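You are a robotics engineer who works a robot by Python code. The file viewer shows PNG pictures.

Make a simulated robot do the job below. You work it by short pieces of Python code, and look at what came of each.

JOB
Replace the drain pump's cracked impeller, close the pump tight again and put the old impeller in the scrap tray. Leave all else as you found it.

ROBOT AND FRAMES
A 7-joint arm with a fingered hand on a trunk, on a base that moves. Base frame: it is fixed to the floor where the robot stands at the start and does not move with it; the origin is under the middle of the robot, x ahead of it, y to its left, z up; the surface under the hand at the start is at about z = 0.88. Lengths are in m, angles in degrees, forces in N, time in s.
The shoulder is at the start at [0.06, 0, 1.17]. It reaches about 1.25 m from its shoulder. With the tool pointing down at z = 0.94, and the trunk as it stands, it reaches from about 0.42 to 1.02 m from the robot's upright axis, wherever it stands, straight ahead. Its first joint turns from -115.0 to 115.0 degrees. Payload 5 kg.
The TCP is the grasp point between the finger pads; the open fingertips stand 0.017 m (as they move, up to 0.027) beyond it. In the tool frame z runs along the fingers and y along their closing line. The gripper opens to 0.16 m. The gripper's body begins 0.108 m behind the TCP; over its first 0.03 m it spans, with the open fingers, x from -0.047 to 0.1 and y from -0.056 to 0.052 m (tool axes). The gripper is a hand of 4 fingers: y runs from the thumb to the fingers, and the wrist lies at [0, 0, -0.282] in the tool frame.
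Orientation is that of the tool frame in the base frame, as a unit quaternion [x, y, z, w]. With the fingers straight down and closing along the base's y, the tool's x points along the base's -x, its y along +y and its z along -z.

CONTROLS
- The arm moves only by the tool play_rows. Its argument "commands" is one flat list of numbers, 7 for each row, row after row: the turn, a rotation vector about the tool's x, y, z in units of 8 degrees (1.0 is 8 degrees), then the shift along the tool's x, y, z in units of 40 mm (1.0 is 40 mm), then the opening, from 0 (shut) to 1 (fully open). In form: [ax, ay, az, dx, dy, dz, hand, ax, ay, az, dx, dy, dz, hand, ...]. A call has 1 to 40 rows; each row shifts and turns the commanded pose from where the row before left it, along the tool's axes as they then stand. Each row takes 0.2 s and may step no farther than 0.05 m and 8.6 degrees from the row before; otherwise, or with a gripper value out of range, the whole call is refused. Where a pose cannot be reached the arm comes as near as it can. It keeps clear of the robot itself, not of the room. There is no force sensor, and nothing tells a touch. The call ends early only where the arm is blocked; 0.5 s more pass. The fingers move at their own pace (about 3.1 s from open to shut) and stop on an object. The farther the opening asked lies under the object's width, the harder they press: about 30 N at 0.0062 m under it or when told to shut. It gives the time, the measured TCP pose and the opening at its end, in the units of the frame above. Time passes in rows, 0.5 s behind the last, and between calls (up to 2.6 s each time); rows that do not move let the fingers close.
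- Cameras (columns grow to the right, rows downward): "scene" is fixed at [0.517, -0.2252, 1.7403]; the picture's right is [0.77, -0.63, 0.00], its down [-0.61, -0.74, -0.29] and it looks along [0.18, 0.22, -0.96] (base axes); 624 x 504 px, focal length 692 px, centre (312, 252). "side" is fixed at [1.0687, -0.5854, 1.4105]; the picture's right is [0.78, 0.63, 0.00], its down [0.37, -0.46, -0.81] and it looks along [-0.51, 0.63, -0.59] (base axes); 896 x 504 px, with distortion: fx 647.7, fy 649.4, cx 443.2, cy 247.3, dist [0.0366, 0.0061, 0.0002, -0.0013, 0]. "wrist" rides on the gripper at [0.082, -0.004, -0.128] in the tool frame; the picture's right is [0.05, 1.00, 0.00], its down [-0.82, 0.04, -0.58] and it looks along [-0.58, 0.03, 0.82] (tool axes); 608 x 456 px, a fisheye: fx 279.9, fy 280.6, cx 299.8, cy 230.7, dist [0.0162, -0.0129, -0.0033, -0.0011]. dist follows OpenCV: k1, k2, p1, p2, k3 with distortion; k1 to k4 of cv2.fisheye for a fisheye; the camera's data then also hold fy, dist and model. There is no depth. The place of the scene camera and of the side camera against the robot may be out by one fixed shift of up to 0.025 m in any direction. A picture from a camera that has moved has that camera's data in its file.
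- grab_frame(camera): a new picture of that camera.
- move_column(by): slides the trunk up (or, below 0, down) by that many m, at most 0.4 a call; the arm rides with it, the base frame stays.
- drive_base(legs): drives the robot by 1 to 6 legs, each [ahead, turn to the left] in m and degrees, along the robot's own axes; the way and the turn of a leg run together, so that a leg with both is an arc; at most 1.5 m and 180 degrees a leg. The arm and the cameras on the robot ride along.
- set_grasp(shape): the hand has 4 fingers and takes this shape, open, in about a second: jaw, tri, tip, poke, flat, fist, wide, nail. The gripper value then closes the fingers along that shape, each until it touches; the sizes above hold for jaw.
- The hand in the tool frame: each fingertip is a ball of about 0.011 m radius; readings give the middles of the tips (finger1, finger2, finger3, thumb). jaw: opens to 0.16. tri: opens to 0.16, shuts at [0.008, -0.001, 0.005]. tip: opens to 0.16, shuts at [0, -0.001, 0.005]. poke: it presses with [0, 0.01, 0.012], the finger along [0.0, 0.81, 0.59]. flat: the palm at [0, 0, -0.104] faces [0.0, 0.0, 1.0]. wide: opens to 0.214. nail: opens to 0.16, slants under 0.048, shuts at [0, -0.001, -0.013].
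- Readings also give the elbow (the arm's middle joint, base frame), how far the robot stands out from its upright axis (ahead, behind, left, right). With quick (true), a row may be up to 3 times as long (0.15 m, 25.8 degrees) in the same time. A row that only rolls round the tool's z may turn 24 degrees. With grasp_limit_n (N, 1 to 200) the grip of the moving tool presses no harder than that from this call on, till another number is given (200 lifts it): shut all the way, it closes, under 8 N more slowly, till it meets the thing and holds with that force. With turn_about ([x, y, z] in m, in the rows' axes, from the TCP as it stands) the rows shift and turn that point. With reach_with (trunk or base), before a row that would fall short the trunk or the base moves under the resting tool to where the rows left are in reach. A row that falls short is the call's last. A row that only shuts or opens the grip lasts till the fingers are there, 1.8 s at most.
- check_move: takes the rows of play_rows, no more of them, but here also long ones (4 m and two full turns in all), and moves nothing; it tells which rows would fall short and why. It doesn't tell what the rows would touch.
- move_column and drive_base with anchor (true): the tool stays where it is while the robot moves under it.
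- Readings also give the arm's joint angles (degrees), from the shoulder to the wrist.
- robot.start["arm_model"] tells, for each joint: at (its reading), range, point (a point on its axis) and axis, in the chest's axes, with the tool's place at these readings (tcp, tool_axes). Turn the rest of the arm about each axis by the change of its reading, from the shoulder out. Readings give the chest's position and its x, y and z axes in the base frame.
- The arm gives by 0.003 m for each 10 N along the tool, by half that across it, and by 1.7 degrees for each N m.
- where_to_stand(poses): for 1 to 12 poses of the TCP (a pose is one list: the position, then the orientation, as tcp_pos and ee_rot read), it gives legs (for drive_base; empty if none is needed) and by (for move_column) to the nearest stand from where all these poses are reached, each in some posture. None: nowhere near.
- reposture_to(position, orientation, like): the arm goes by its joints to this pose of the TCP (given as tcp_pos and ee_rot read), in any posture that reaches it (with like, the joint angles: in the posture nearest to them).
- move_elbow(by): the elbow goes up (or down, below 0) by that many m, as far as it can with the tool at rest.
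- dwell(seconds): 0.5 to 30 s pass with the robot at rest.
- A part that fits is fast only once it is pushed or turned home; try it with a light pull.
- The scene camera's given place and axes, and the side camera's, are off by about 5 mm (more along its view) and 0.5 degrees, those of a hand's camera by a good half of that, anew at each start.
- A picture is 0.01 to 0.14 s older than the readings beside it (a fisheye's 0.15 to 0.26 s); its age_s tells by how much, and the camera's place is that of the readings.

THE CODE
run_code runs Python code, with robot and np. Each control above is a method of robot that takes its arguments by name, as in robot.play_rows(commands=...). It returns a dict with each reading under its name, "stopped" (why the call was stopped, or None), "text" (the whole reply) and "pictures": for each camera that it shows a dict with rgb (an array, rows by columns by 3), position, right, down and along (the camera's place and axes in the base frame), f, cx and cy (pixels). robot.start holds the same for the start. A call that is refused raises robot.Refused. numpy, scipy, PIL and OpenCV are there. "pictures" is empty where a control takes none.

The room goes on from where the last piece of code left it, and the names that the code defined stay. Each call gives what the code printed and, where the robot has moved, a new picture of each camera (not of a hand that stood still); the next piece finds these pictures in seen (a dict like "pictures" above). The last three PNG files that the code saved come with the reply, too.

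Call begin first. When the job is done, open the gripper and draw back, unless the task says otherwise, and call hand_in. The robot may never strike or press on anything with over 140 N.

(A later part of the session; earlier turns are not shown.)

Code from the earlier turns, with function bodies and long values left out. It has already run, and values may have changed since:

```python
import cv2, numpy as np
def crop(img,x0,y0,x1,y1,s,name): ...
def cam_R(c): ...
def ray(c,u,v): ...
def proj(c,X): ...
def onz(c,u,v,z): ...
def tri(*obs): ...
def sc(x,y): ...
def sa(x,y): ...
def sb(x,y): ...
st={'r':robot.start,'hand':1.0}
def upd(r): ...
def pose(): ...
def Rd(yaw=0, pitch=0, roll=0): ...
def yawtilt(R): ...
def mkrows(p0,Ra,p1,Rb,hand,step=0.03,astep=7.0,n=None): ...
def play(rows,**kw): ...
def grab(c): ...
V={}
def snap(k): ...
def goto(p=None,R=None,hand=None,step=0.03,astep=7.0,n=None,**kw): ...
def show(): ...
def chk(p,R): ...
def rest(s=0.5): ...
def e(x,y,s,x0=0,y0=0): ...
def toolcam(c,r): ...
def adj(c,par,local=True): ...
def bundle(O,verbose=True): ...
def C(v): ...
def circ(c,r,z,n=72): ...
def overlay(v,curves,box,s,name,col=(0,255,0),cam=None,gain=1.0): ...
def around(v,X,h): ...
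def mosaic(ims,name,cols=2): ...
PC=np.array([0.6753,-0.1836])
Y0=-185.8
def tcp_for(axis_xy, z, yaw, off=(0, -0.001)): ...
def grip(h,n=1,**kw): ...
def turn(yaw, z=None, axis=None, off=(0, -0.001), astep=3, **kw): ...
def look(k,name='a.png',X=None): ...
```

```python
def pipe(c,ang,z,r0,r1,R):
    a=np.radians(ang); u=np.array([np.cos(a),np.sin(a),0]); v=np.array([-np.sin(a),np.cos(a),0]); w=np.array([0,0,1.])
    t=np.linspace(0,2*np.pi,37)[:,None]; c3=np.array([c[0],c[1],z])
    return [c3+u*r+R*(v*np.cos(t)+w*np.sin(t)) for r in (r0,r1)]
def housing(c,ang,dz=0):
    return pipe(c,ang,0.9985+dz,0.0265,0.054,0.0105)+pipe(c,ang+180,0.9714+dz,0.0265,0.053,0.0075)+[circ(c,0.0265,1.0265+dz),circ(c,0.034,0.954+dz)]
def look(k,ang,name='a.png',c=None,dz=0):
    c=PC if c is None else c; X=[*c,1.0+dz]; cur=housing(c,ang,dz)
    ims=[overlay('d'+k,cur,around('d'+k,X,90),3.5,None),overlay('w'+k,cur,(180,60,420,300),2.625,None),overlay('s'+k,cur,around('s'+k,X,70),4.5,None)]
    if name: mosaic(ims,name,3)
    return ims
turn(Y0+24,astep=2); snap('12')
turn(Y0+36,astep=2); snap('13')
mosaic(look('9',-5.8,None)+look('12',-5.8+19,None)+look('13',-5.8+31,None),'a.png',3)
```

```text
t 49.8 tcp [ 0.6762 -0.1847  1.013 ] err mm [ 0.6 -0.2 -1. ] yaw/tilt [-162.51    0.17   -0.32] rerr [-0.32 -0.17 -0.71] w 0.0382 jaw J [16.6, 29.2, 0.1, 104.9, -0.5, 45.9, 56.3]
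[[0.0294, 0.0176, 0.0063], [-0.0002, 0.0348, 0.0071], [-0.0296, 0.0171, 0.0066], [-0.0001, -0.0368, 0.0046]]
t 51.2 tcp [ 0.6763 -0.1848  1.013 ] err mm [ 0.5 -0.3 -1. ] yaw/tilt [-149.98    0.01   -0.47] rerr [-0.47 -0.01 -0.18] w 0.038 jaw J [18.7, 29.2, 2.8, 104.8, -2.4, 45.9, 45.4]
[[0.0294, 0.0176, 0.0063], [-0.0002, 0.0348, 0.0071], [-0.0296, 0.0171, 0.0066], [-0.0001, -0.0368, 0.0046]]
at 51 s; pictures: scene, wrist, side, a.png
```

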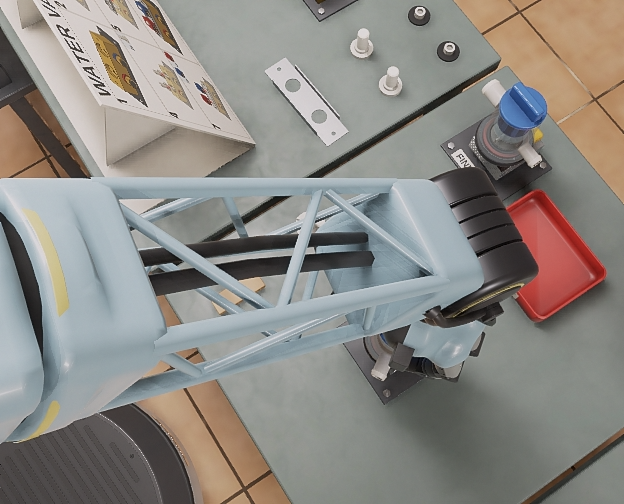

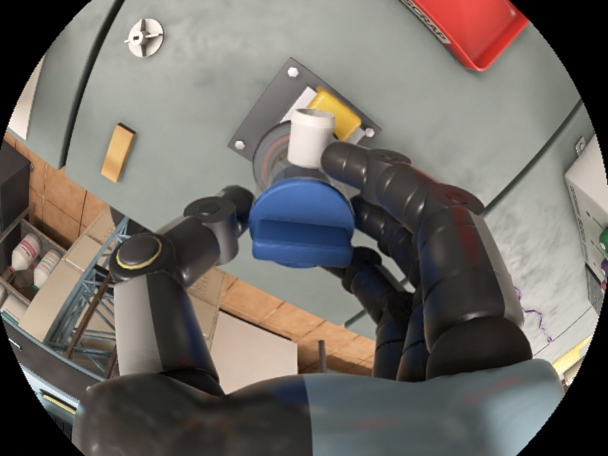

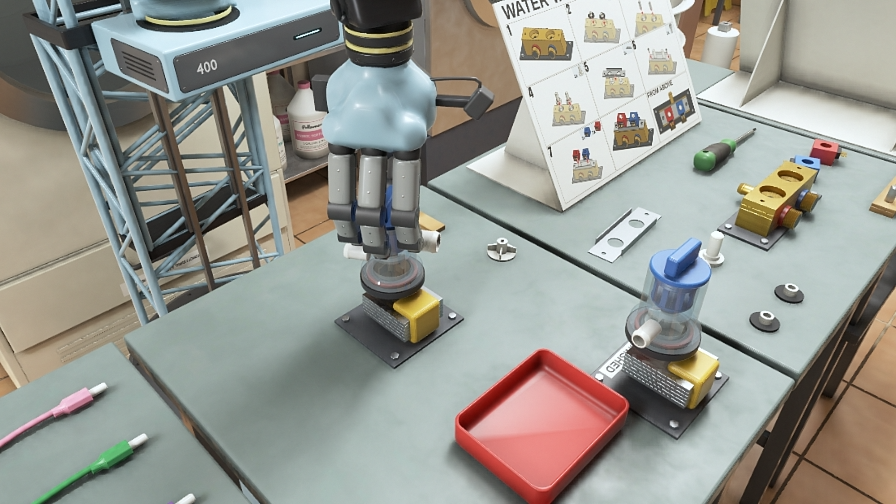

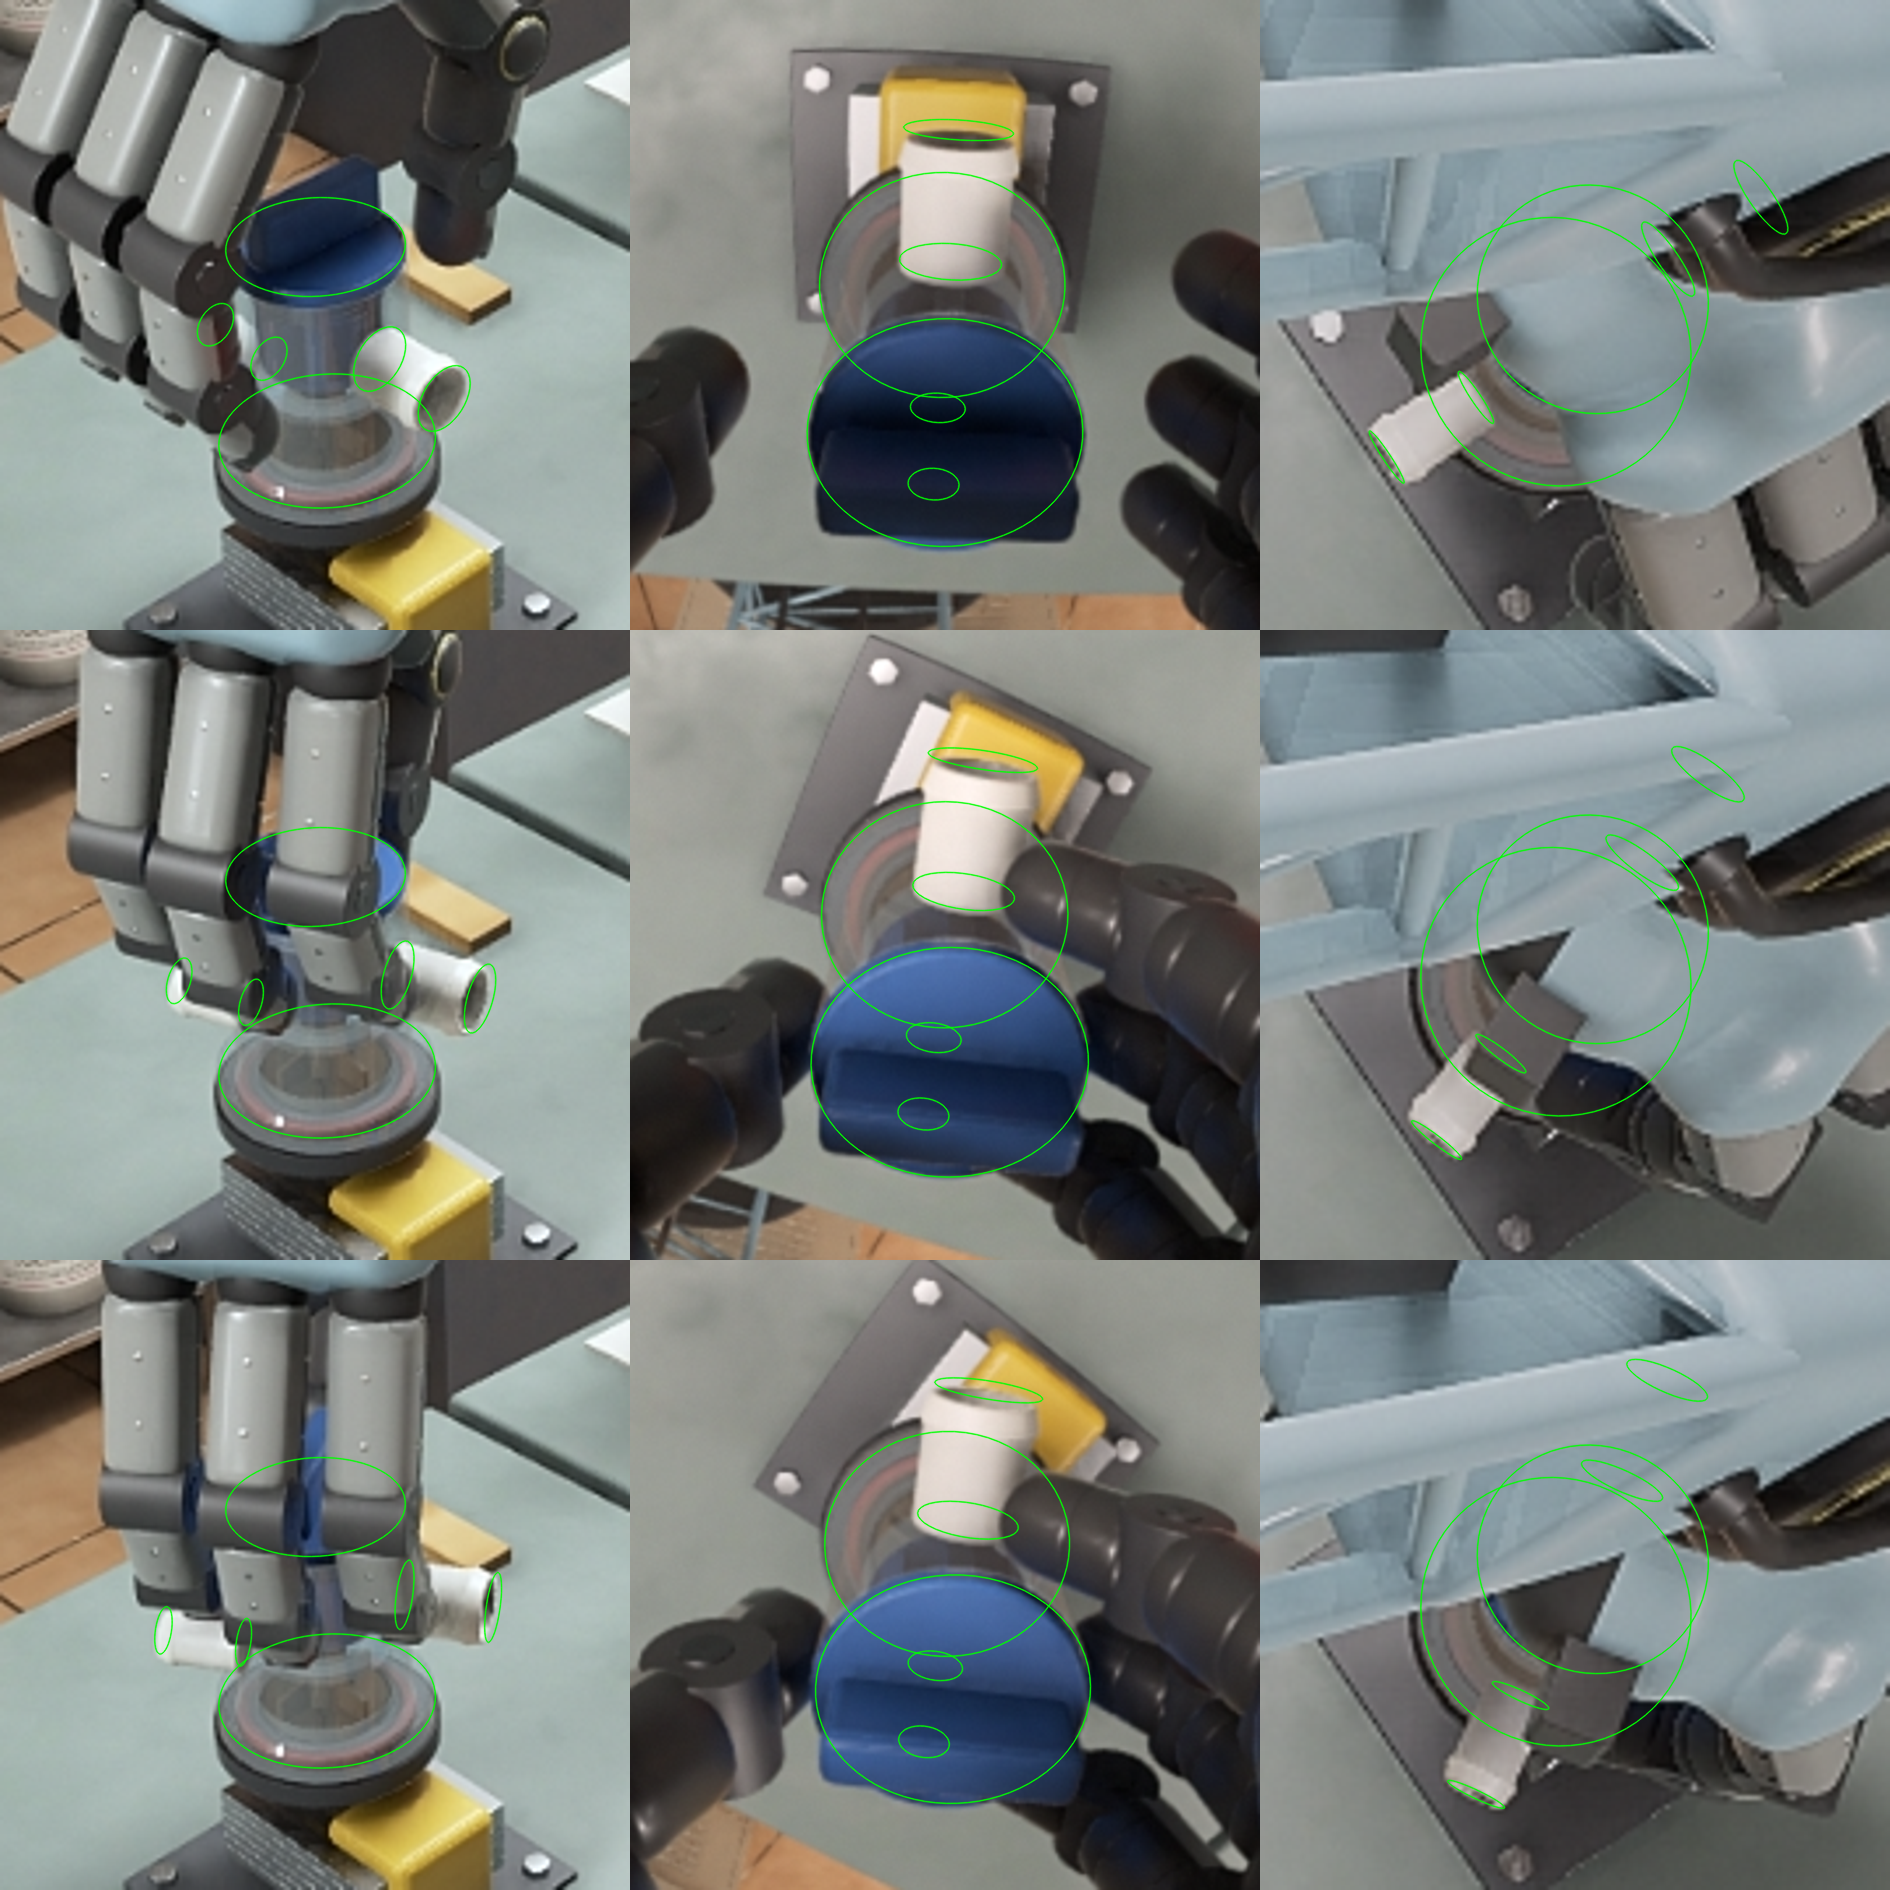

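```python
def inlet_px(k,box=(270,95,350,140)):
    im=np.asarray(V['w'+k]['rgb']).astype(float); x0,y0,x1,y1=box; s=im[y0:y1,x0:x1]
    m=(s.min(2)>175)&((s.max(2)-s.min(2))<35)
    m[:22]=False
    n,lab,stt,cen=cv2.connectedComponentsWithStats(m.astype(np.uint8))
    if n<2: return None
    i=1+np.argmax(stt[1:,4]); return np.round(cen[i]+[x0,y0],1),stt[i,2:]
for k in ['10','11','12','13']: print(k,inlet_px(k))
for a,k in [(50,'14'),(62,'15'),(74,'16'),(86,'17')]:
    turn(Y0+a,astep=3); snap(k); print(k,inlet_px(k))
    if abs(np.degrees((pose()[1]*st['cR'].inv()).as_rotvec())[2])>1.0: break
look(k,-5.8+a-4.5);
```

```text
10 (array([303.3, 127.5]), array([ 45,  23, 924], dtype=int32))
11 (array([310.4, 127.5]), array([ 45,  23, 854], dtype=int32))
12 (array([308.3, 127.7]), array([ 40,  23, 790], dtype=int32))
13 (array([306.6, 127.2]), array([ 48,  23, 798], dtype=int32))
t 52.5 tcp [ 0.6764 -0.1846  1.0132] err mm [ 0.4 -0.3 -0.8] yaw/tilt [-135.84   -0.04   -0.51] rerr [-0.51  0.04 -0.04] w 0.0379 jaw J [21.1, 29.3, 5.9, 104.8, -4.6, 45.9, 33.2]
[[0.0294, 0.0176, 0.0063], [-0.0002, 0.0348, 0.0071], [-0.0296, 0.0171, 0.0066], [-0.0001, -0.0368, 0.0046]]
14 (array([308.5, 127.3]), array([ 42,  23, 819], dtype=int32))
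t 53.5 tcp [ 0.6764 -0.1846  1.0134] err mm [ 0.3 -0.4 -0.6] yaw/tilt [-123.95   -0.05   -0.15] rerr [-0.16  0.05 -0.15] w 0.0379 jaw J [23.3, 29.5, 8.7, 104.7, -6.3, 46.2, 22.6]
[[0.0294, 0.0176, 0.0063], [-0.0002, 0.0348, 0.0071], [-0.0296, 0.0171, 0.0066], [-0.0001, -0.0368, 0.0046]]
15 (array([306.4, 126.8]), array([ 33,  23, 571], dtype=int32))
t 54.7 tcp [ 0.6767 -0.1847  1.0134] err mm [ 0.5 -0.7 -0.6] yaw/tilt [-111.86   -0.09   -0.06] rerr [-0.06  0.09 -0.06] w 0.038 jaw J [25.4, 29.7, 11.4, 104.7, -8.0, 46.3, 11.9]
[[0.0294, 0.0176, 0.0063], [-0.0002, 0.0348, 0.0071], [-0.0296, 0.0171, 0.0066], [-0.0001, -0.0368, 0.0046]]
16 (array([309.5, 126.7]), array([ 43,  23, 751], dtype=int32))
t 55.8 tcp [ 0.677  -0.1845  1.0138] err mm [ 0.7 -0.7 -0.2] yaw/tilt [-99.98   0.16  -0.01] rerr [-0.01 -0.16 -0.18] w 0.038 jaw J [27.6, 29.8, 14.2, 104.8, -9.7, 46.4, 1.5]
[[0.0294, 0.0176, 0.0063], [-0.0002, 0.0348, 0.0071], [-0.0296, 0.0171, 0.0066], [-0.0001, -0.0368, 0.0046]]
17 (array([311.1, 126.9]), array([ 43,  23, 790], dtype=int32))
at 56 s; pictures: scene, wrist, side, a.png
```

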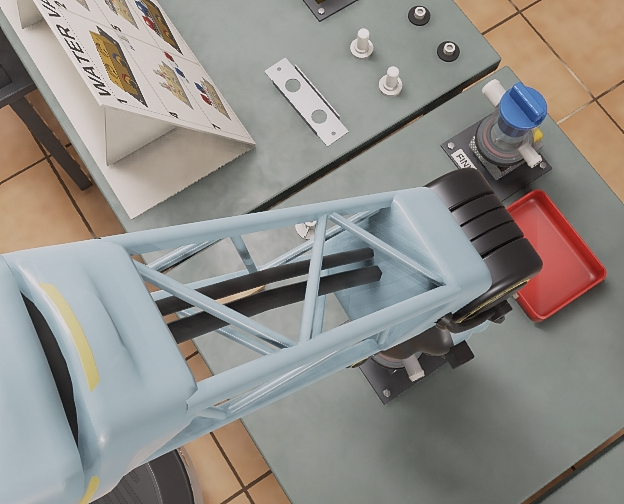

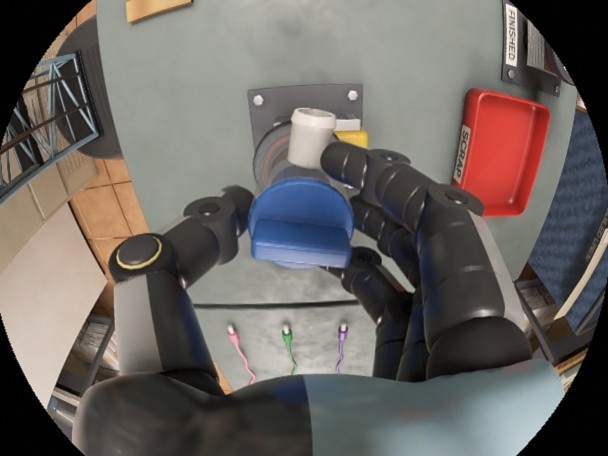

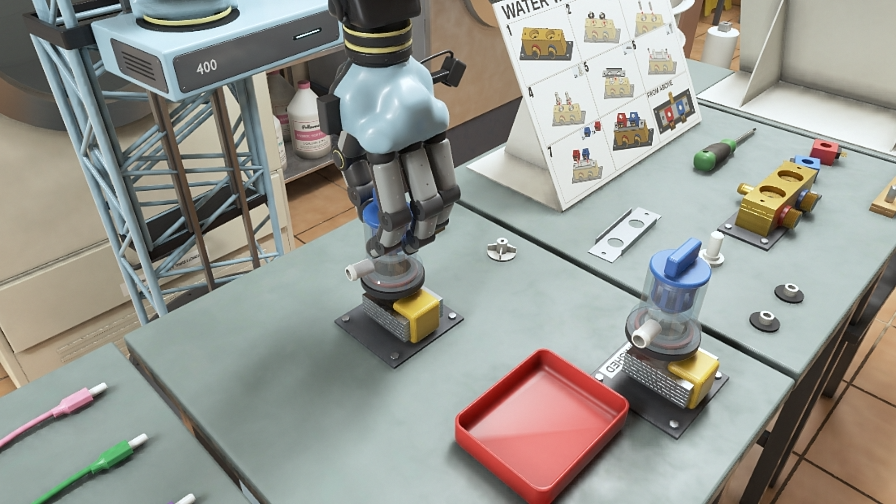

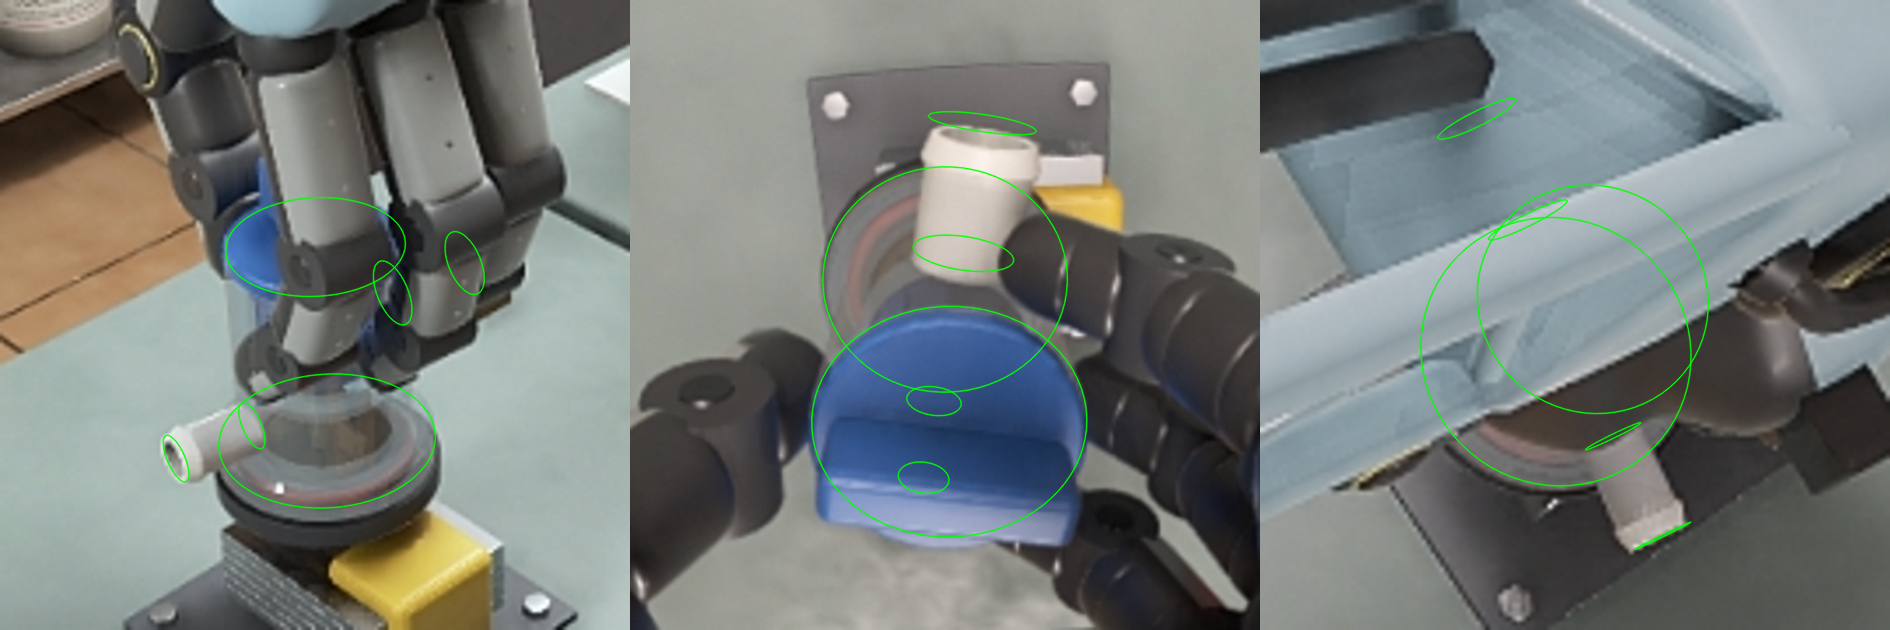

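```python
turn(Y0+94.5,astep=2); snap('18'); 
turn(Y0+94.5,z=1.0175); snap('19')
mosaic(look('18',-5.8+90,None)+look('19',-5.8+90,None),'a.png',3)
```

```text
t 57.2 tcp [ 0.6771 -0.1845  1.0139] err mm [ 0.8 -0.9 -0.1] yaw/tilt [-91.3    0.08   0.08] rerr [ 0.08 -0.08  0.  ] w 0.038 jaw J [29.1, 30.1, 16.1, 104.8, -11.1, 46.6, -6.1]
[[0.0294, 0.0176, 0.0063], [-0.0002, 0.0348, 0.0071], [-0.0296, 0.0171, 0.0066], [-0.0001, -0.0368, 0.0046]]
t 57.5 tcp [ 0.6771 -0.1844  1.0142] err mm [ 0.8 -0.8 -3.3] yaw/tilt [-91.3    0.16  -0.  ] rerr [-0.   -0.16  0.  ] w 0.038 jaw J [29.0, 30.0, 16.1, 104.8, -11.0, 46.6, -6.0]
[[0.0294, 0.0176, 0.0063], [-0.0002, 0.0348, 0.0071], [-0.0296, 0.0171, 0.0066], [-0.0001, -0.0368, 0.0046]]
at 58 s; pictures: scene, wrist, side, a.png
```

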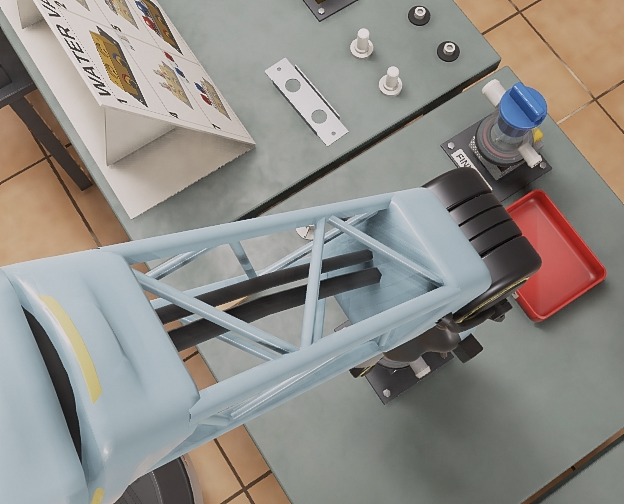

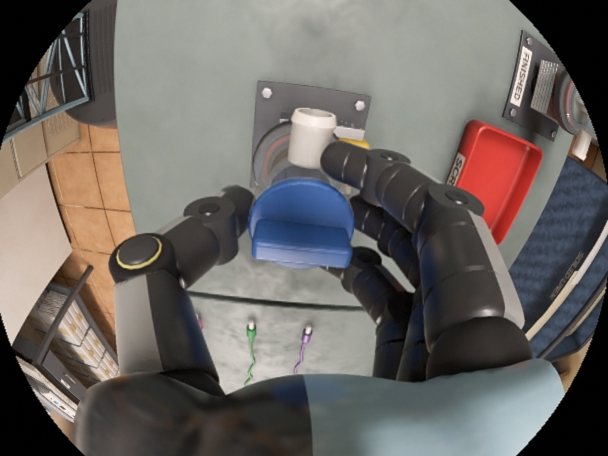

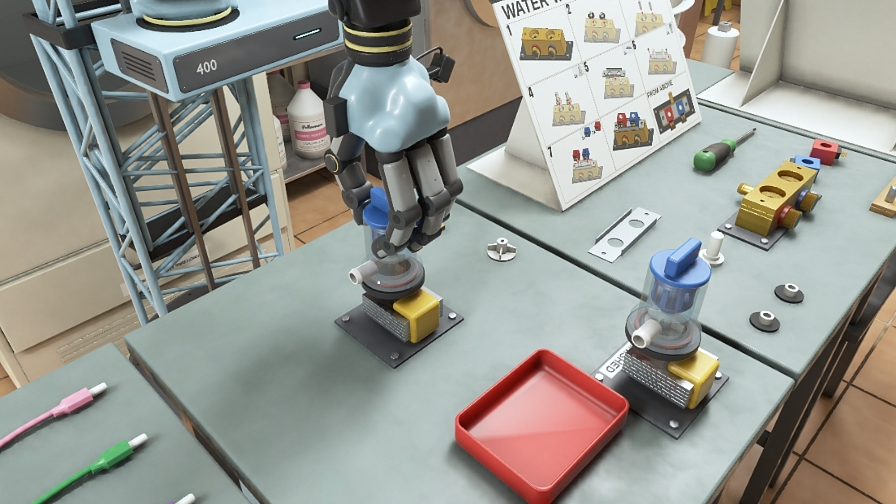

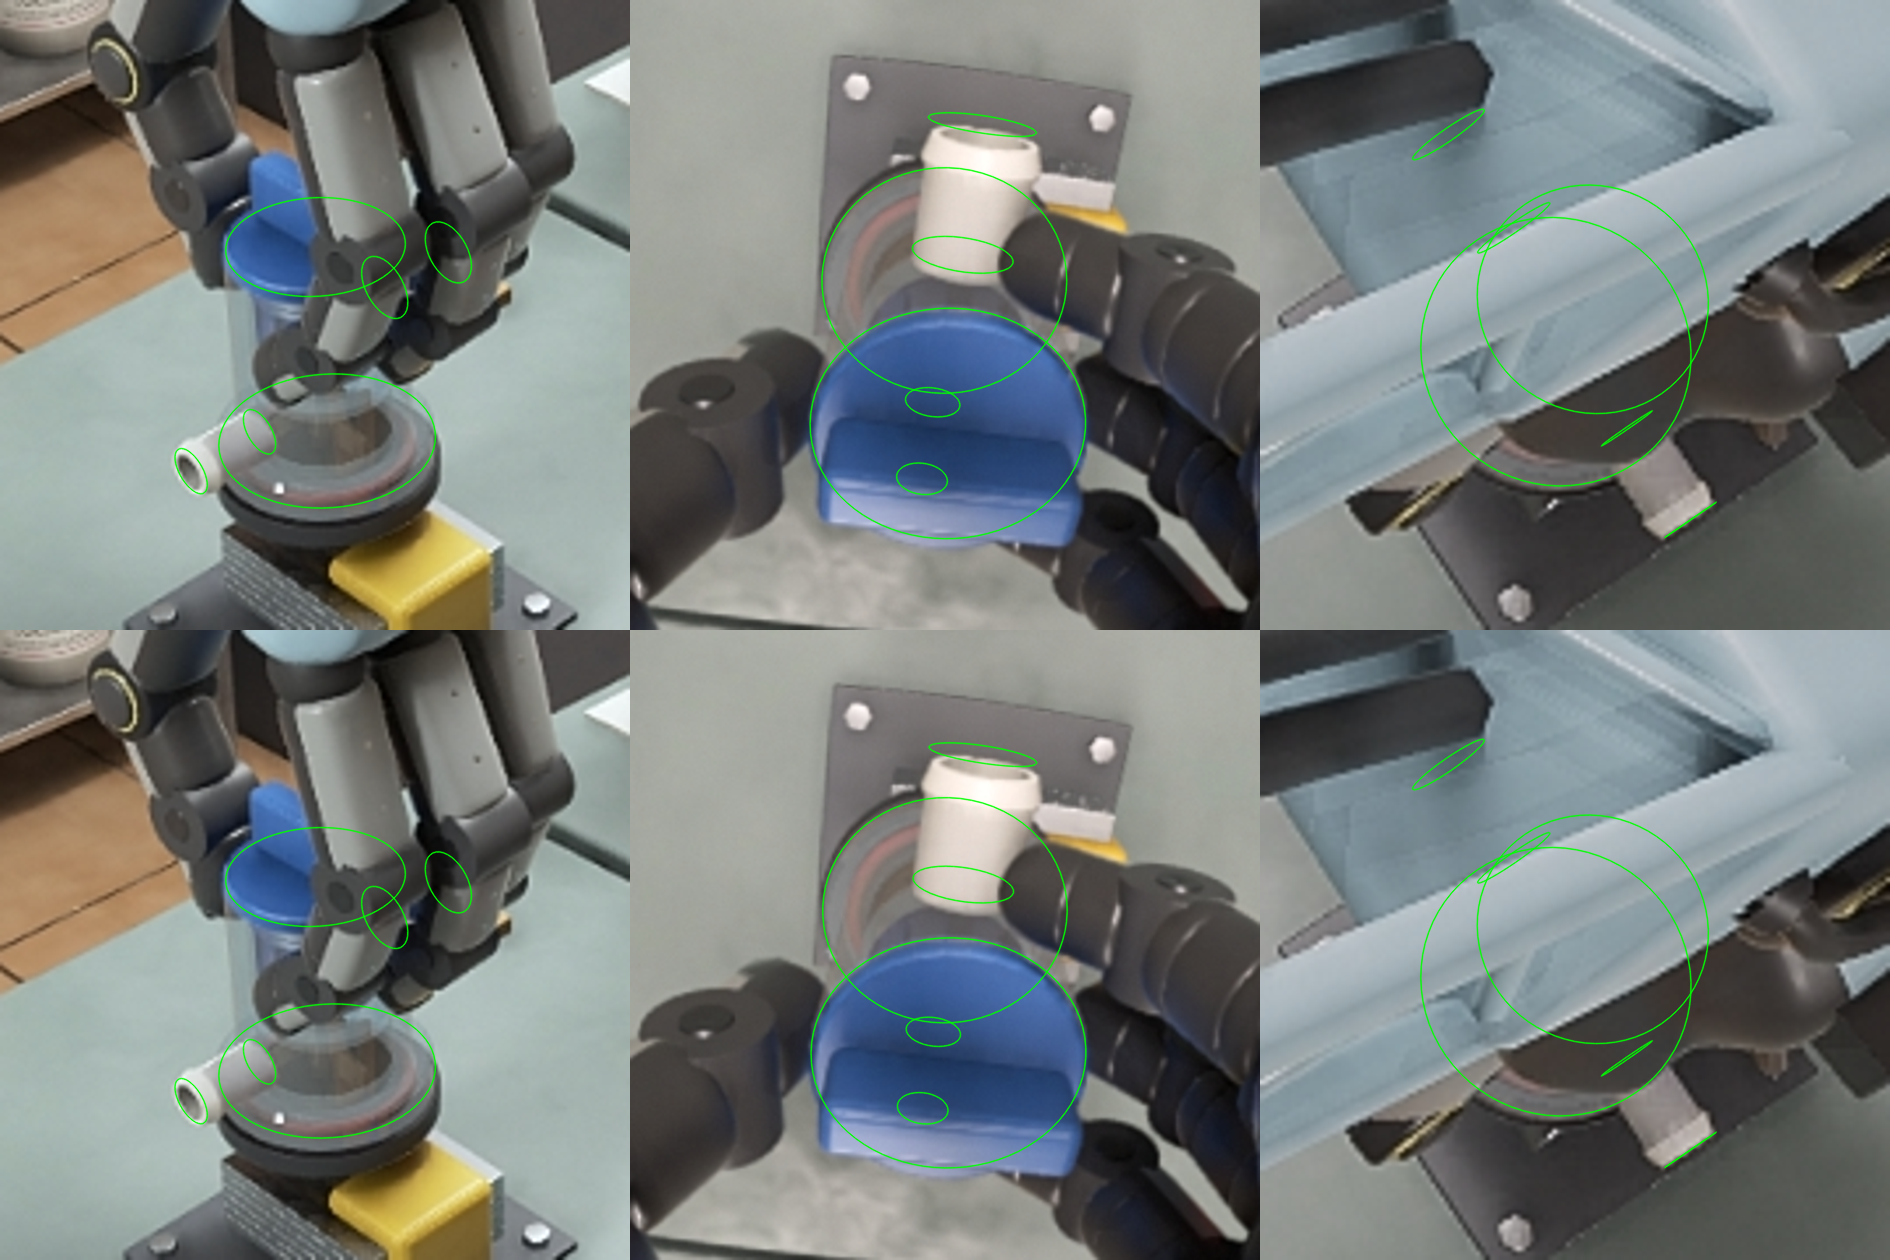

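```python
rest(); show()
turn(Y0+94.5,z=1.0155)
for a,k in [(100,'20'),(110,'21'),(125,'22'),(140,'23')]:
    turn(Y0+a,astep=2.5); snap(k)
    if abs(np.degrees((pose()[1]*st['cR'].inv()).as_rotvec())[2])>0.7: break
look(k,-5.8+a-4.5);
```

```text
t 58.0 tcp [ 0.6771 -0.1844  1.0142] err mm [ 0.8 -0.8 -3.3] yaw/tilt [-91.3    0.08  -0.08] rerr [-0.08 -0.08  0.  ] w 0.038 jaw J [29.0, 30.0, 16.1, 104.8, -11.1, 46.6, -6.0]
t 58.4 tcp [ 0.6771 -0.1844  1.0141] err mm [ 0.8 -0.8 -1.4] yaw/tilt [-91.3    0.08  -0.08] rerr [-0.08 -0.08  0.  ] w 0.0379 jaw J [29.0, 30.0, 16.1, 104.9, -11.1, 46.5, -6.0]
[[0.0294, 0.0176, 0.0063], [-0.0002, 0.0348, 0.0071], [-0.0296, 0.0171, 0.0066], [-0.0001, -0.0368, 0.0046]]
t 59.4 tcp [ 0.6771 -0.1844  1.0142] err mm [ 0.8 -0.9 -1.3] yaw/tilt [-85.87   0.07   0.25] rerr [ 0.25 -0.07 -0.07] w 0.0379 jaw J [30.1, 30.1, 17.4, 104.8, -11.8, 46.7, -10.9]
[[0.0294, 0.0176, 0.0063], [-0.0002, 0.0348, 0.0071], [-0.0296, 0.0171, 0.0066], [-0.0001, -0.0368, 0.0046]]
t 60.4 tcp [ 0.6771 -0.1843  1.0143] err mm [ 0.8 -0.9 -1.2] yaw/tilt [-75.94   0.23   0.11] rerr [ 0.11 -0.23 -0.14] w 0.0379 jaw J [32.6, 30.6, 20.8, 104.9, -14.3, 46.9, -18.7]
[[0.0294, 0.0176, 0.0063], [-0.0002, 0.0348, 0.0071], [-0.0296, 0.0171, 0.0066], [-0.0001, -0.0368, 0.0046]]
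t 61.8 tcp [ 0.6761 -0.1843  1.0152] err mm [-0.1 -1.2 -0.3] yaw/tilt [-60.93   0.26  -0.02] rerr [-0.02 -0.26 -0.13] w 0.0379 jaw J [35.2, 31.1, 24.2, 104.9, -16.6, 47.3, -31.8]
[[0.0294, 0.0176, 0.0063], [-0.0002, 0.0348, 0.0071], [-0.0296, 0.0171, 0.0066], [-0.0001, -0.0368, 0.0046]]
t 63.2 tcp [ 0.6761 -0.1843  1.0155] err mm [ 0.1 -1.4  0. ] yaw/tilt [-46.01   0.15   0.06] rerr [ 0.06 -0.15 -0.21] w 0.0375 jaw J [37.7, 31.8, 27.6, 104.8, -19.0, 47.8, -44.8]
[[0.0294, 0.0176, 0.0063], [-0.0002, 0.0348, 0.0071], [-0.0296, 0.0171, 0.0066], [-0.0001, -0.0368, 0.0046]]
at 63 s; pictures: scene, wrist, side, a.png
```

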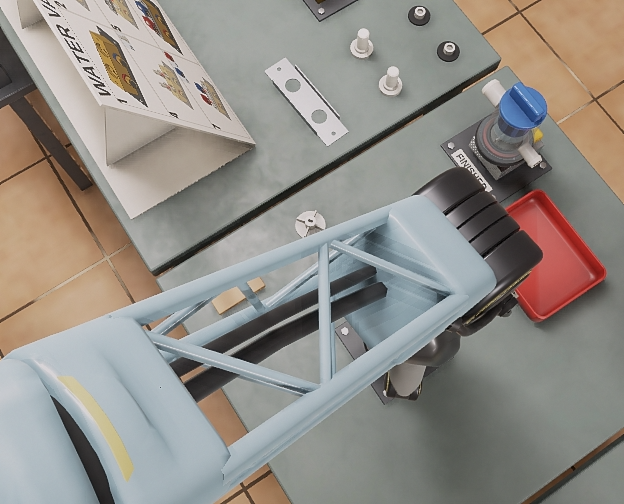

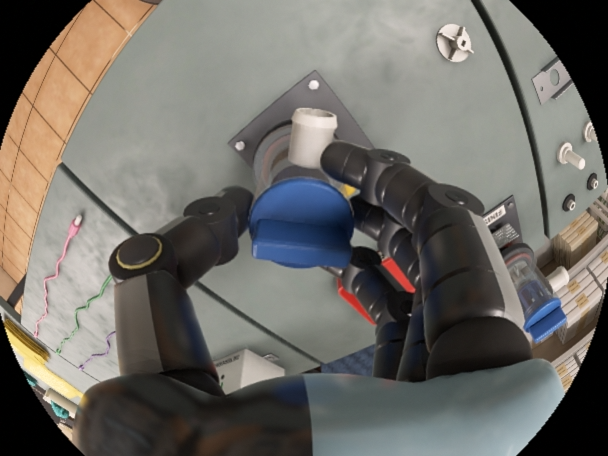

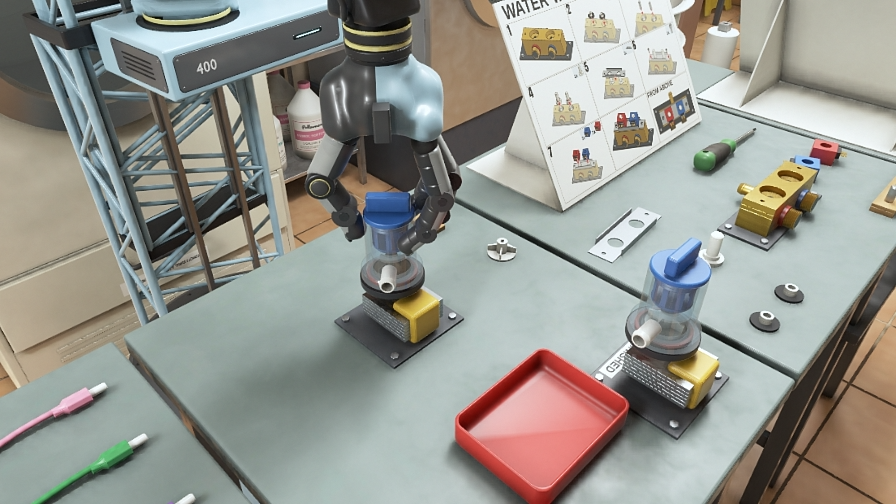

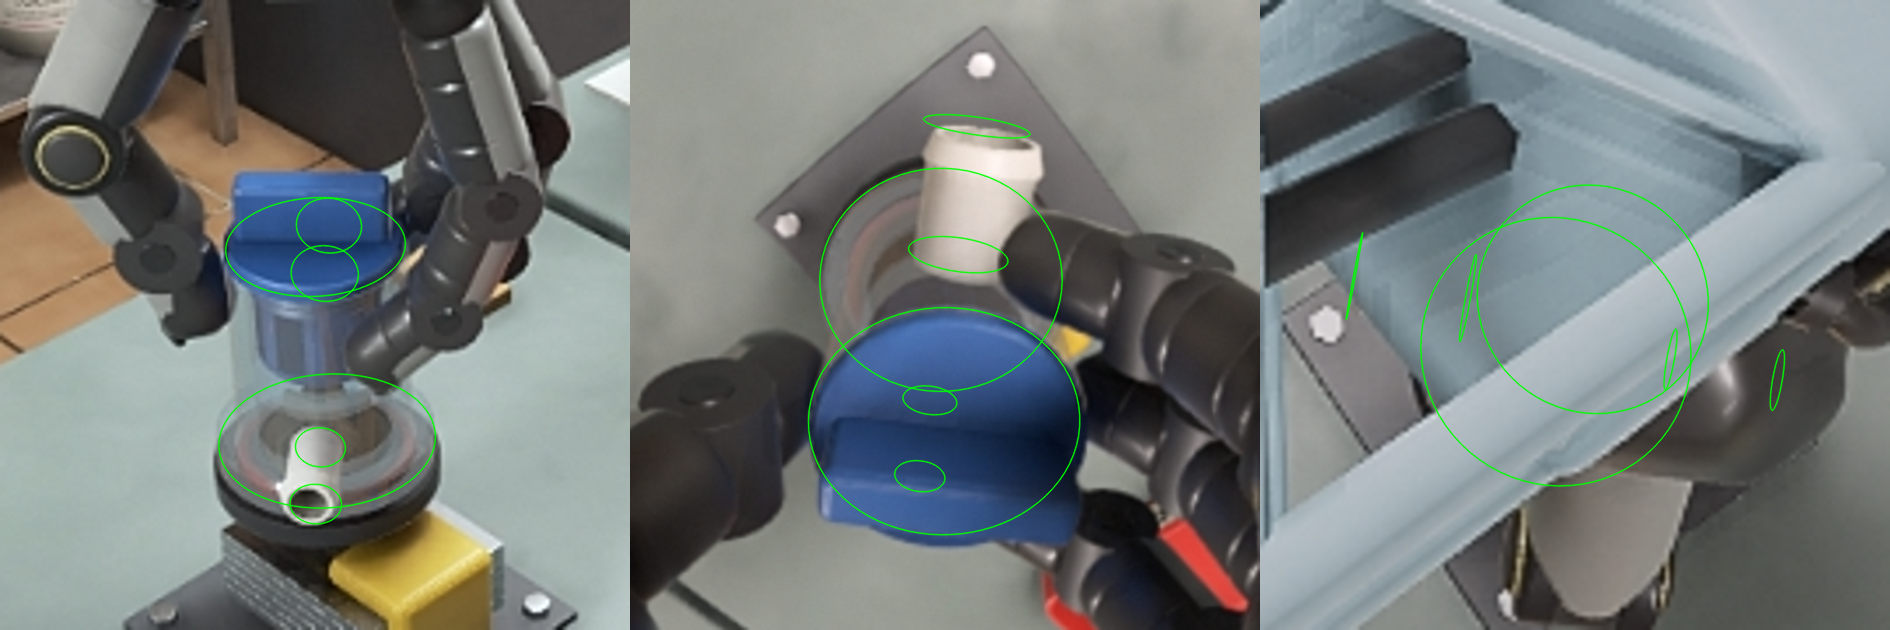

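```python
turn(Y0+140,z=1.019); snap('24')
if pose()[0][2]>1.0175:
    turn(Y0+140,z=1.023); snap('25')
    look('25',-5.8+134.5,dz=0.0095);
else: look('24',-5.8+134.5);
```

```text
t 63.5 tcp [ 0.6761 -0.1824  1.0144] err mm [ 0.1  0.5 -4.6] yaw/tilt [-45.9    0.26   0.02] rerr [ 0.02 -0.26 -0.1 ] w 0.0376 jaw J [37.8, 31.6, 27.6, 104.9, -19.0, 47.9, -44.9]
[[0.0294, 0.0176, 0.0063], [-0.0002, 0.0348, 0.0071], [-0.0296, 0.0171, 0.0066], [-0.0001, -0.0368, 0.0046]]
at 64 s; pictures: scene, wrist, side, a.png
```

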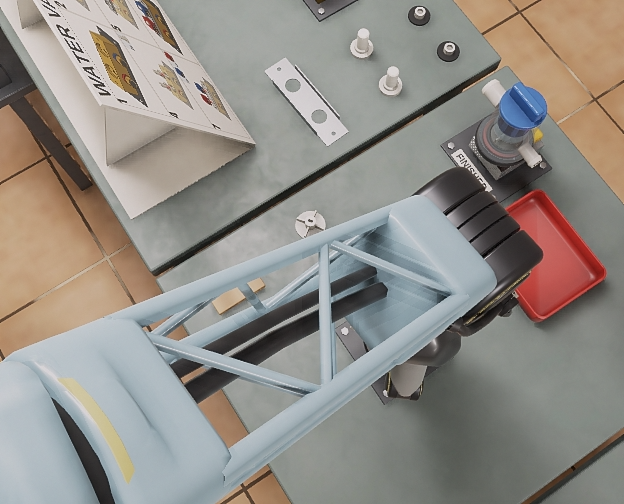

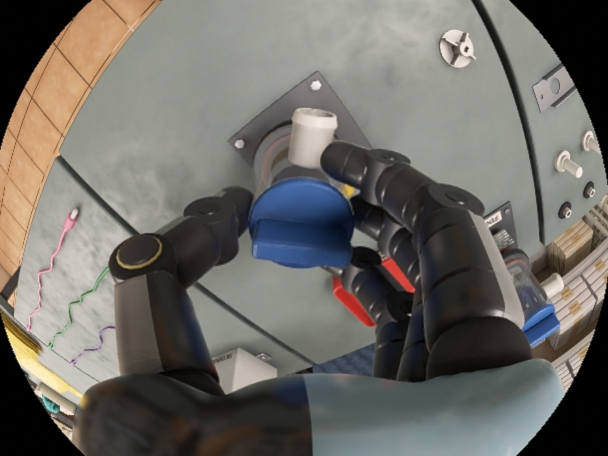

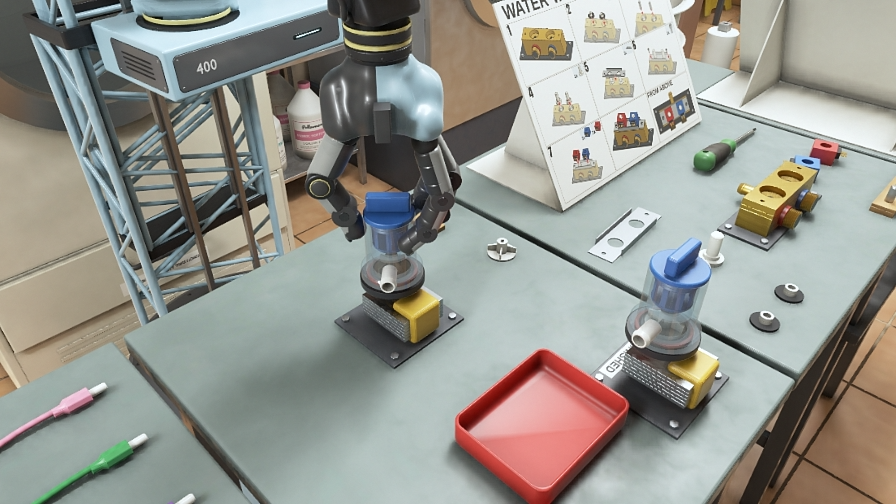

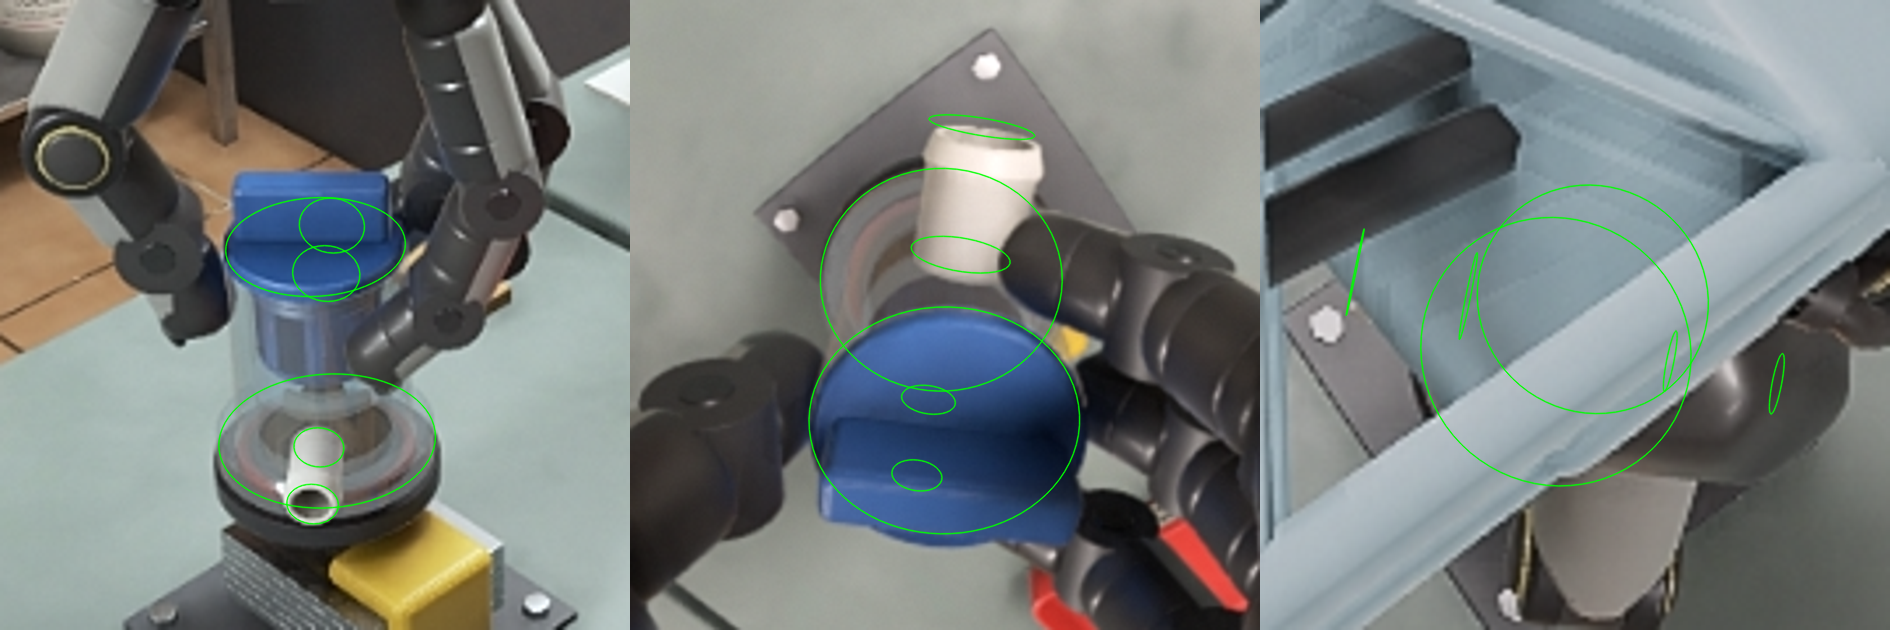

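```python
turn(Y0+140,z=1.0165)
for a,k in [(165,'26'),(190,'27'),(215,'28'),(240,'29'),(265,'30')]:
    turn(Y0+a,z=1.0165+0.003*(a-140)/360+0.001,astep=4); rest(); snap(k)
    if abs(np.degrees((pose()[1]*st['cR'].inv()).as_rotvec())[2])>0.7: break
look(k,-5.8+a-5.5,dz=0.002);
```

```text
t 63.9 tcp [ 0.6762 -0.1824  1.0142] err mm [ 0.2  0.5 -2.3] yaw/tilt [-45.9    0.26   0.02] rerr [ 0.02 -0.26 -0.1 ] w 0.0376 jaw J [37.8, 31.7, 27.6, 104.9, -19.0, 47.8, -44.9]
[[0.0294, 0.0176, 0.0063], [-0.0002, 0.0348, 0.0071], [-0.0296, 0.0171, 0.0066], [-0.0001, -0.0368, 0.0046]]
t 65.8 tcp [ 0.676  -0.1821  1.0147] err mm [ 0.3  0.6 -3. ] yaw/tilt [-20.73   0.     0.  ] rerr [0.   0.   0.07] w 0.0377 jaw J [41.8, 32.9, 33.2, 104.9, -23.2, 48.9, -66.6]
[[0.0294, 0.0176, 0.0063], [-0.0002, 0.0348, 0.0071], [-0.0296, 0.0171, 0.0066], [-0.0001, -0.0368, 0.0046]]
t 68.0 tcp [ 0.676  -0.1821  1.016 ] err mm [ 0.8  0.5 -1.9] yaw/tilt [4.01 0.11 0.  ] rerr [ 0.   -0.11 -0.19] w 0.0377 jaw J [46.6, 34.7, 39.9, 105.0, -28.2, 50.4, -87.2]
[[0.0294, 0.0176, 0.0063], [-0.0002, 0.0348, 0.0071], [-0.0296, 0.0171, 0.0066], [-0.0001, -0.0368, 0.0046]]
t 70.2 tcp [ 0.6753 -0.1832  1.017 ] err mm [ 0.5 -0.5 -1.1] yaw/tilt [28.96  0.08  0.14] rerr [ 0.14 -0.08 -0.24] w 0.0377 jaw J [50.4, 36.7, 45.5, 105.0, -32.6, 52.1, -108.8]
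[[0.0294, 0.0176, 0.0063], [-0.0002, 0.0348, 0.0071], [-0.0296, 0.0171, 0.0066], [-0.0001, -0.0368, 0.0046]]
t 72.5 tcp [ 0.6745 -0.1848  1.0187] err mm [ 0.  -1.8  0.4] yaw/tilt [54.26 -0.05  0.1 ] rerr [0.1  0.05 0.06] w 0.0377 jaw J [53.9, 39.1, 50.9, 104.9, -37.1, 54.3, -130.7]
[[0.0294, 0.0176, 0.0063], [-0.0002, 0.0348, 0.0071], [-0.0296, 0.0171, 0.0066], [-0.0001, -0.0368, 0.0046]]
t 75.0 tcp [ 0.6745 -0.185   1.0191] err mm [ 0.2 -1.6  0.6] yaw/tilt [79.13  0.    0.  ] rerr [ 0.    0.   -0.07] w 0.0377 jaw J [57.4, 42.0, 56.7, 104.9, -41.9, 56.9, -152.0]
[[0.0294, 0.0176, 0.0063], [-0.0002, 0.0348, 0.0071], [-0.0296, 0.0171, 0.0066], [-0.0001, -0.0368, 0.0046]]
at 75 s; pictures: scene, wrist, side, a.png
```

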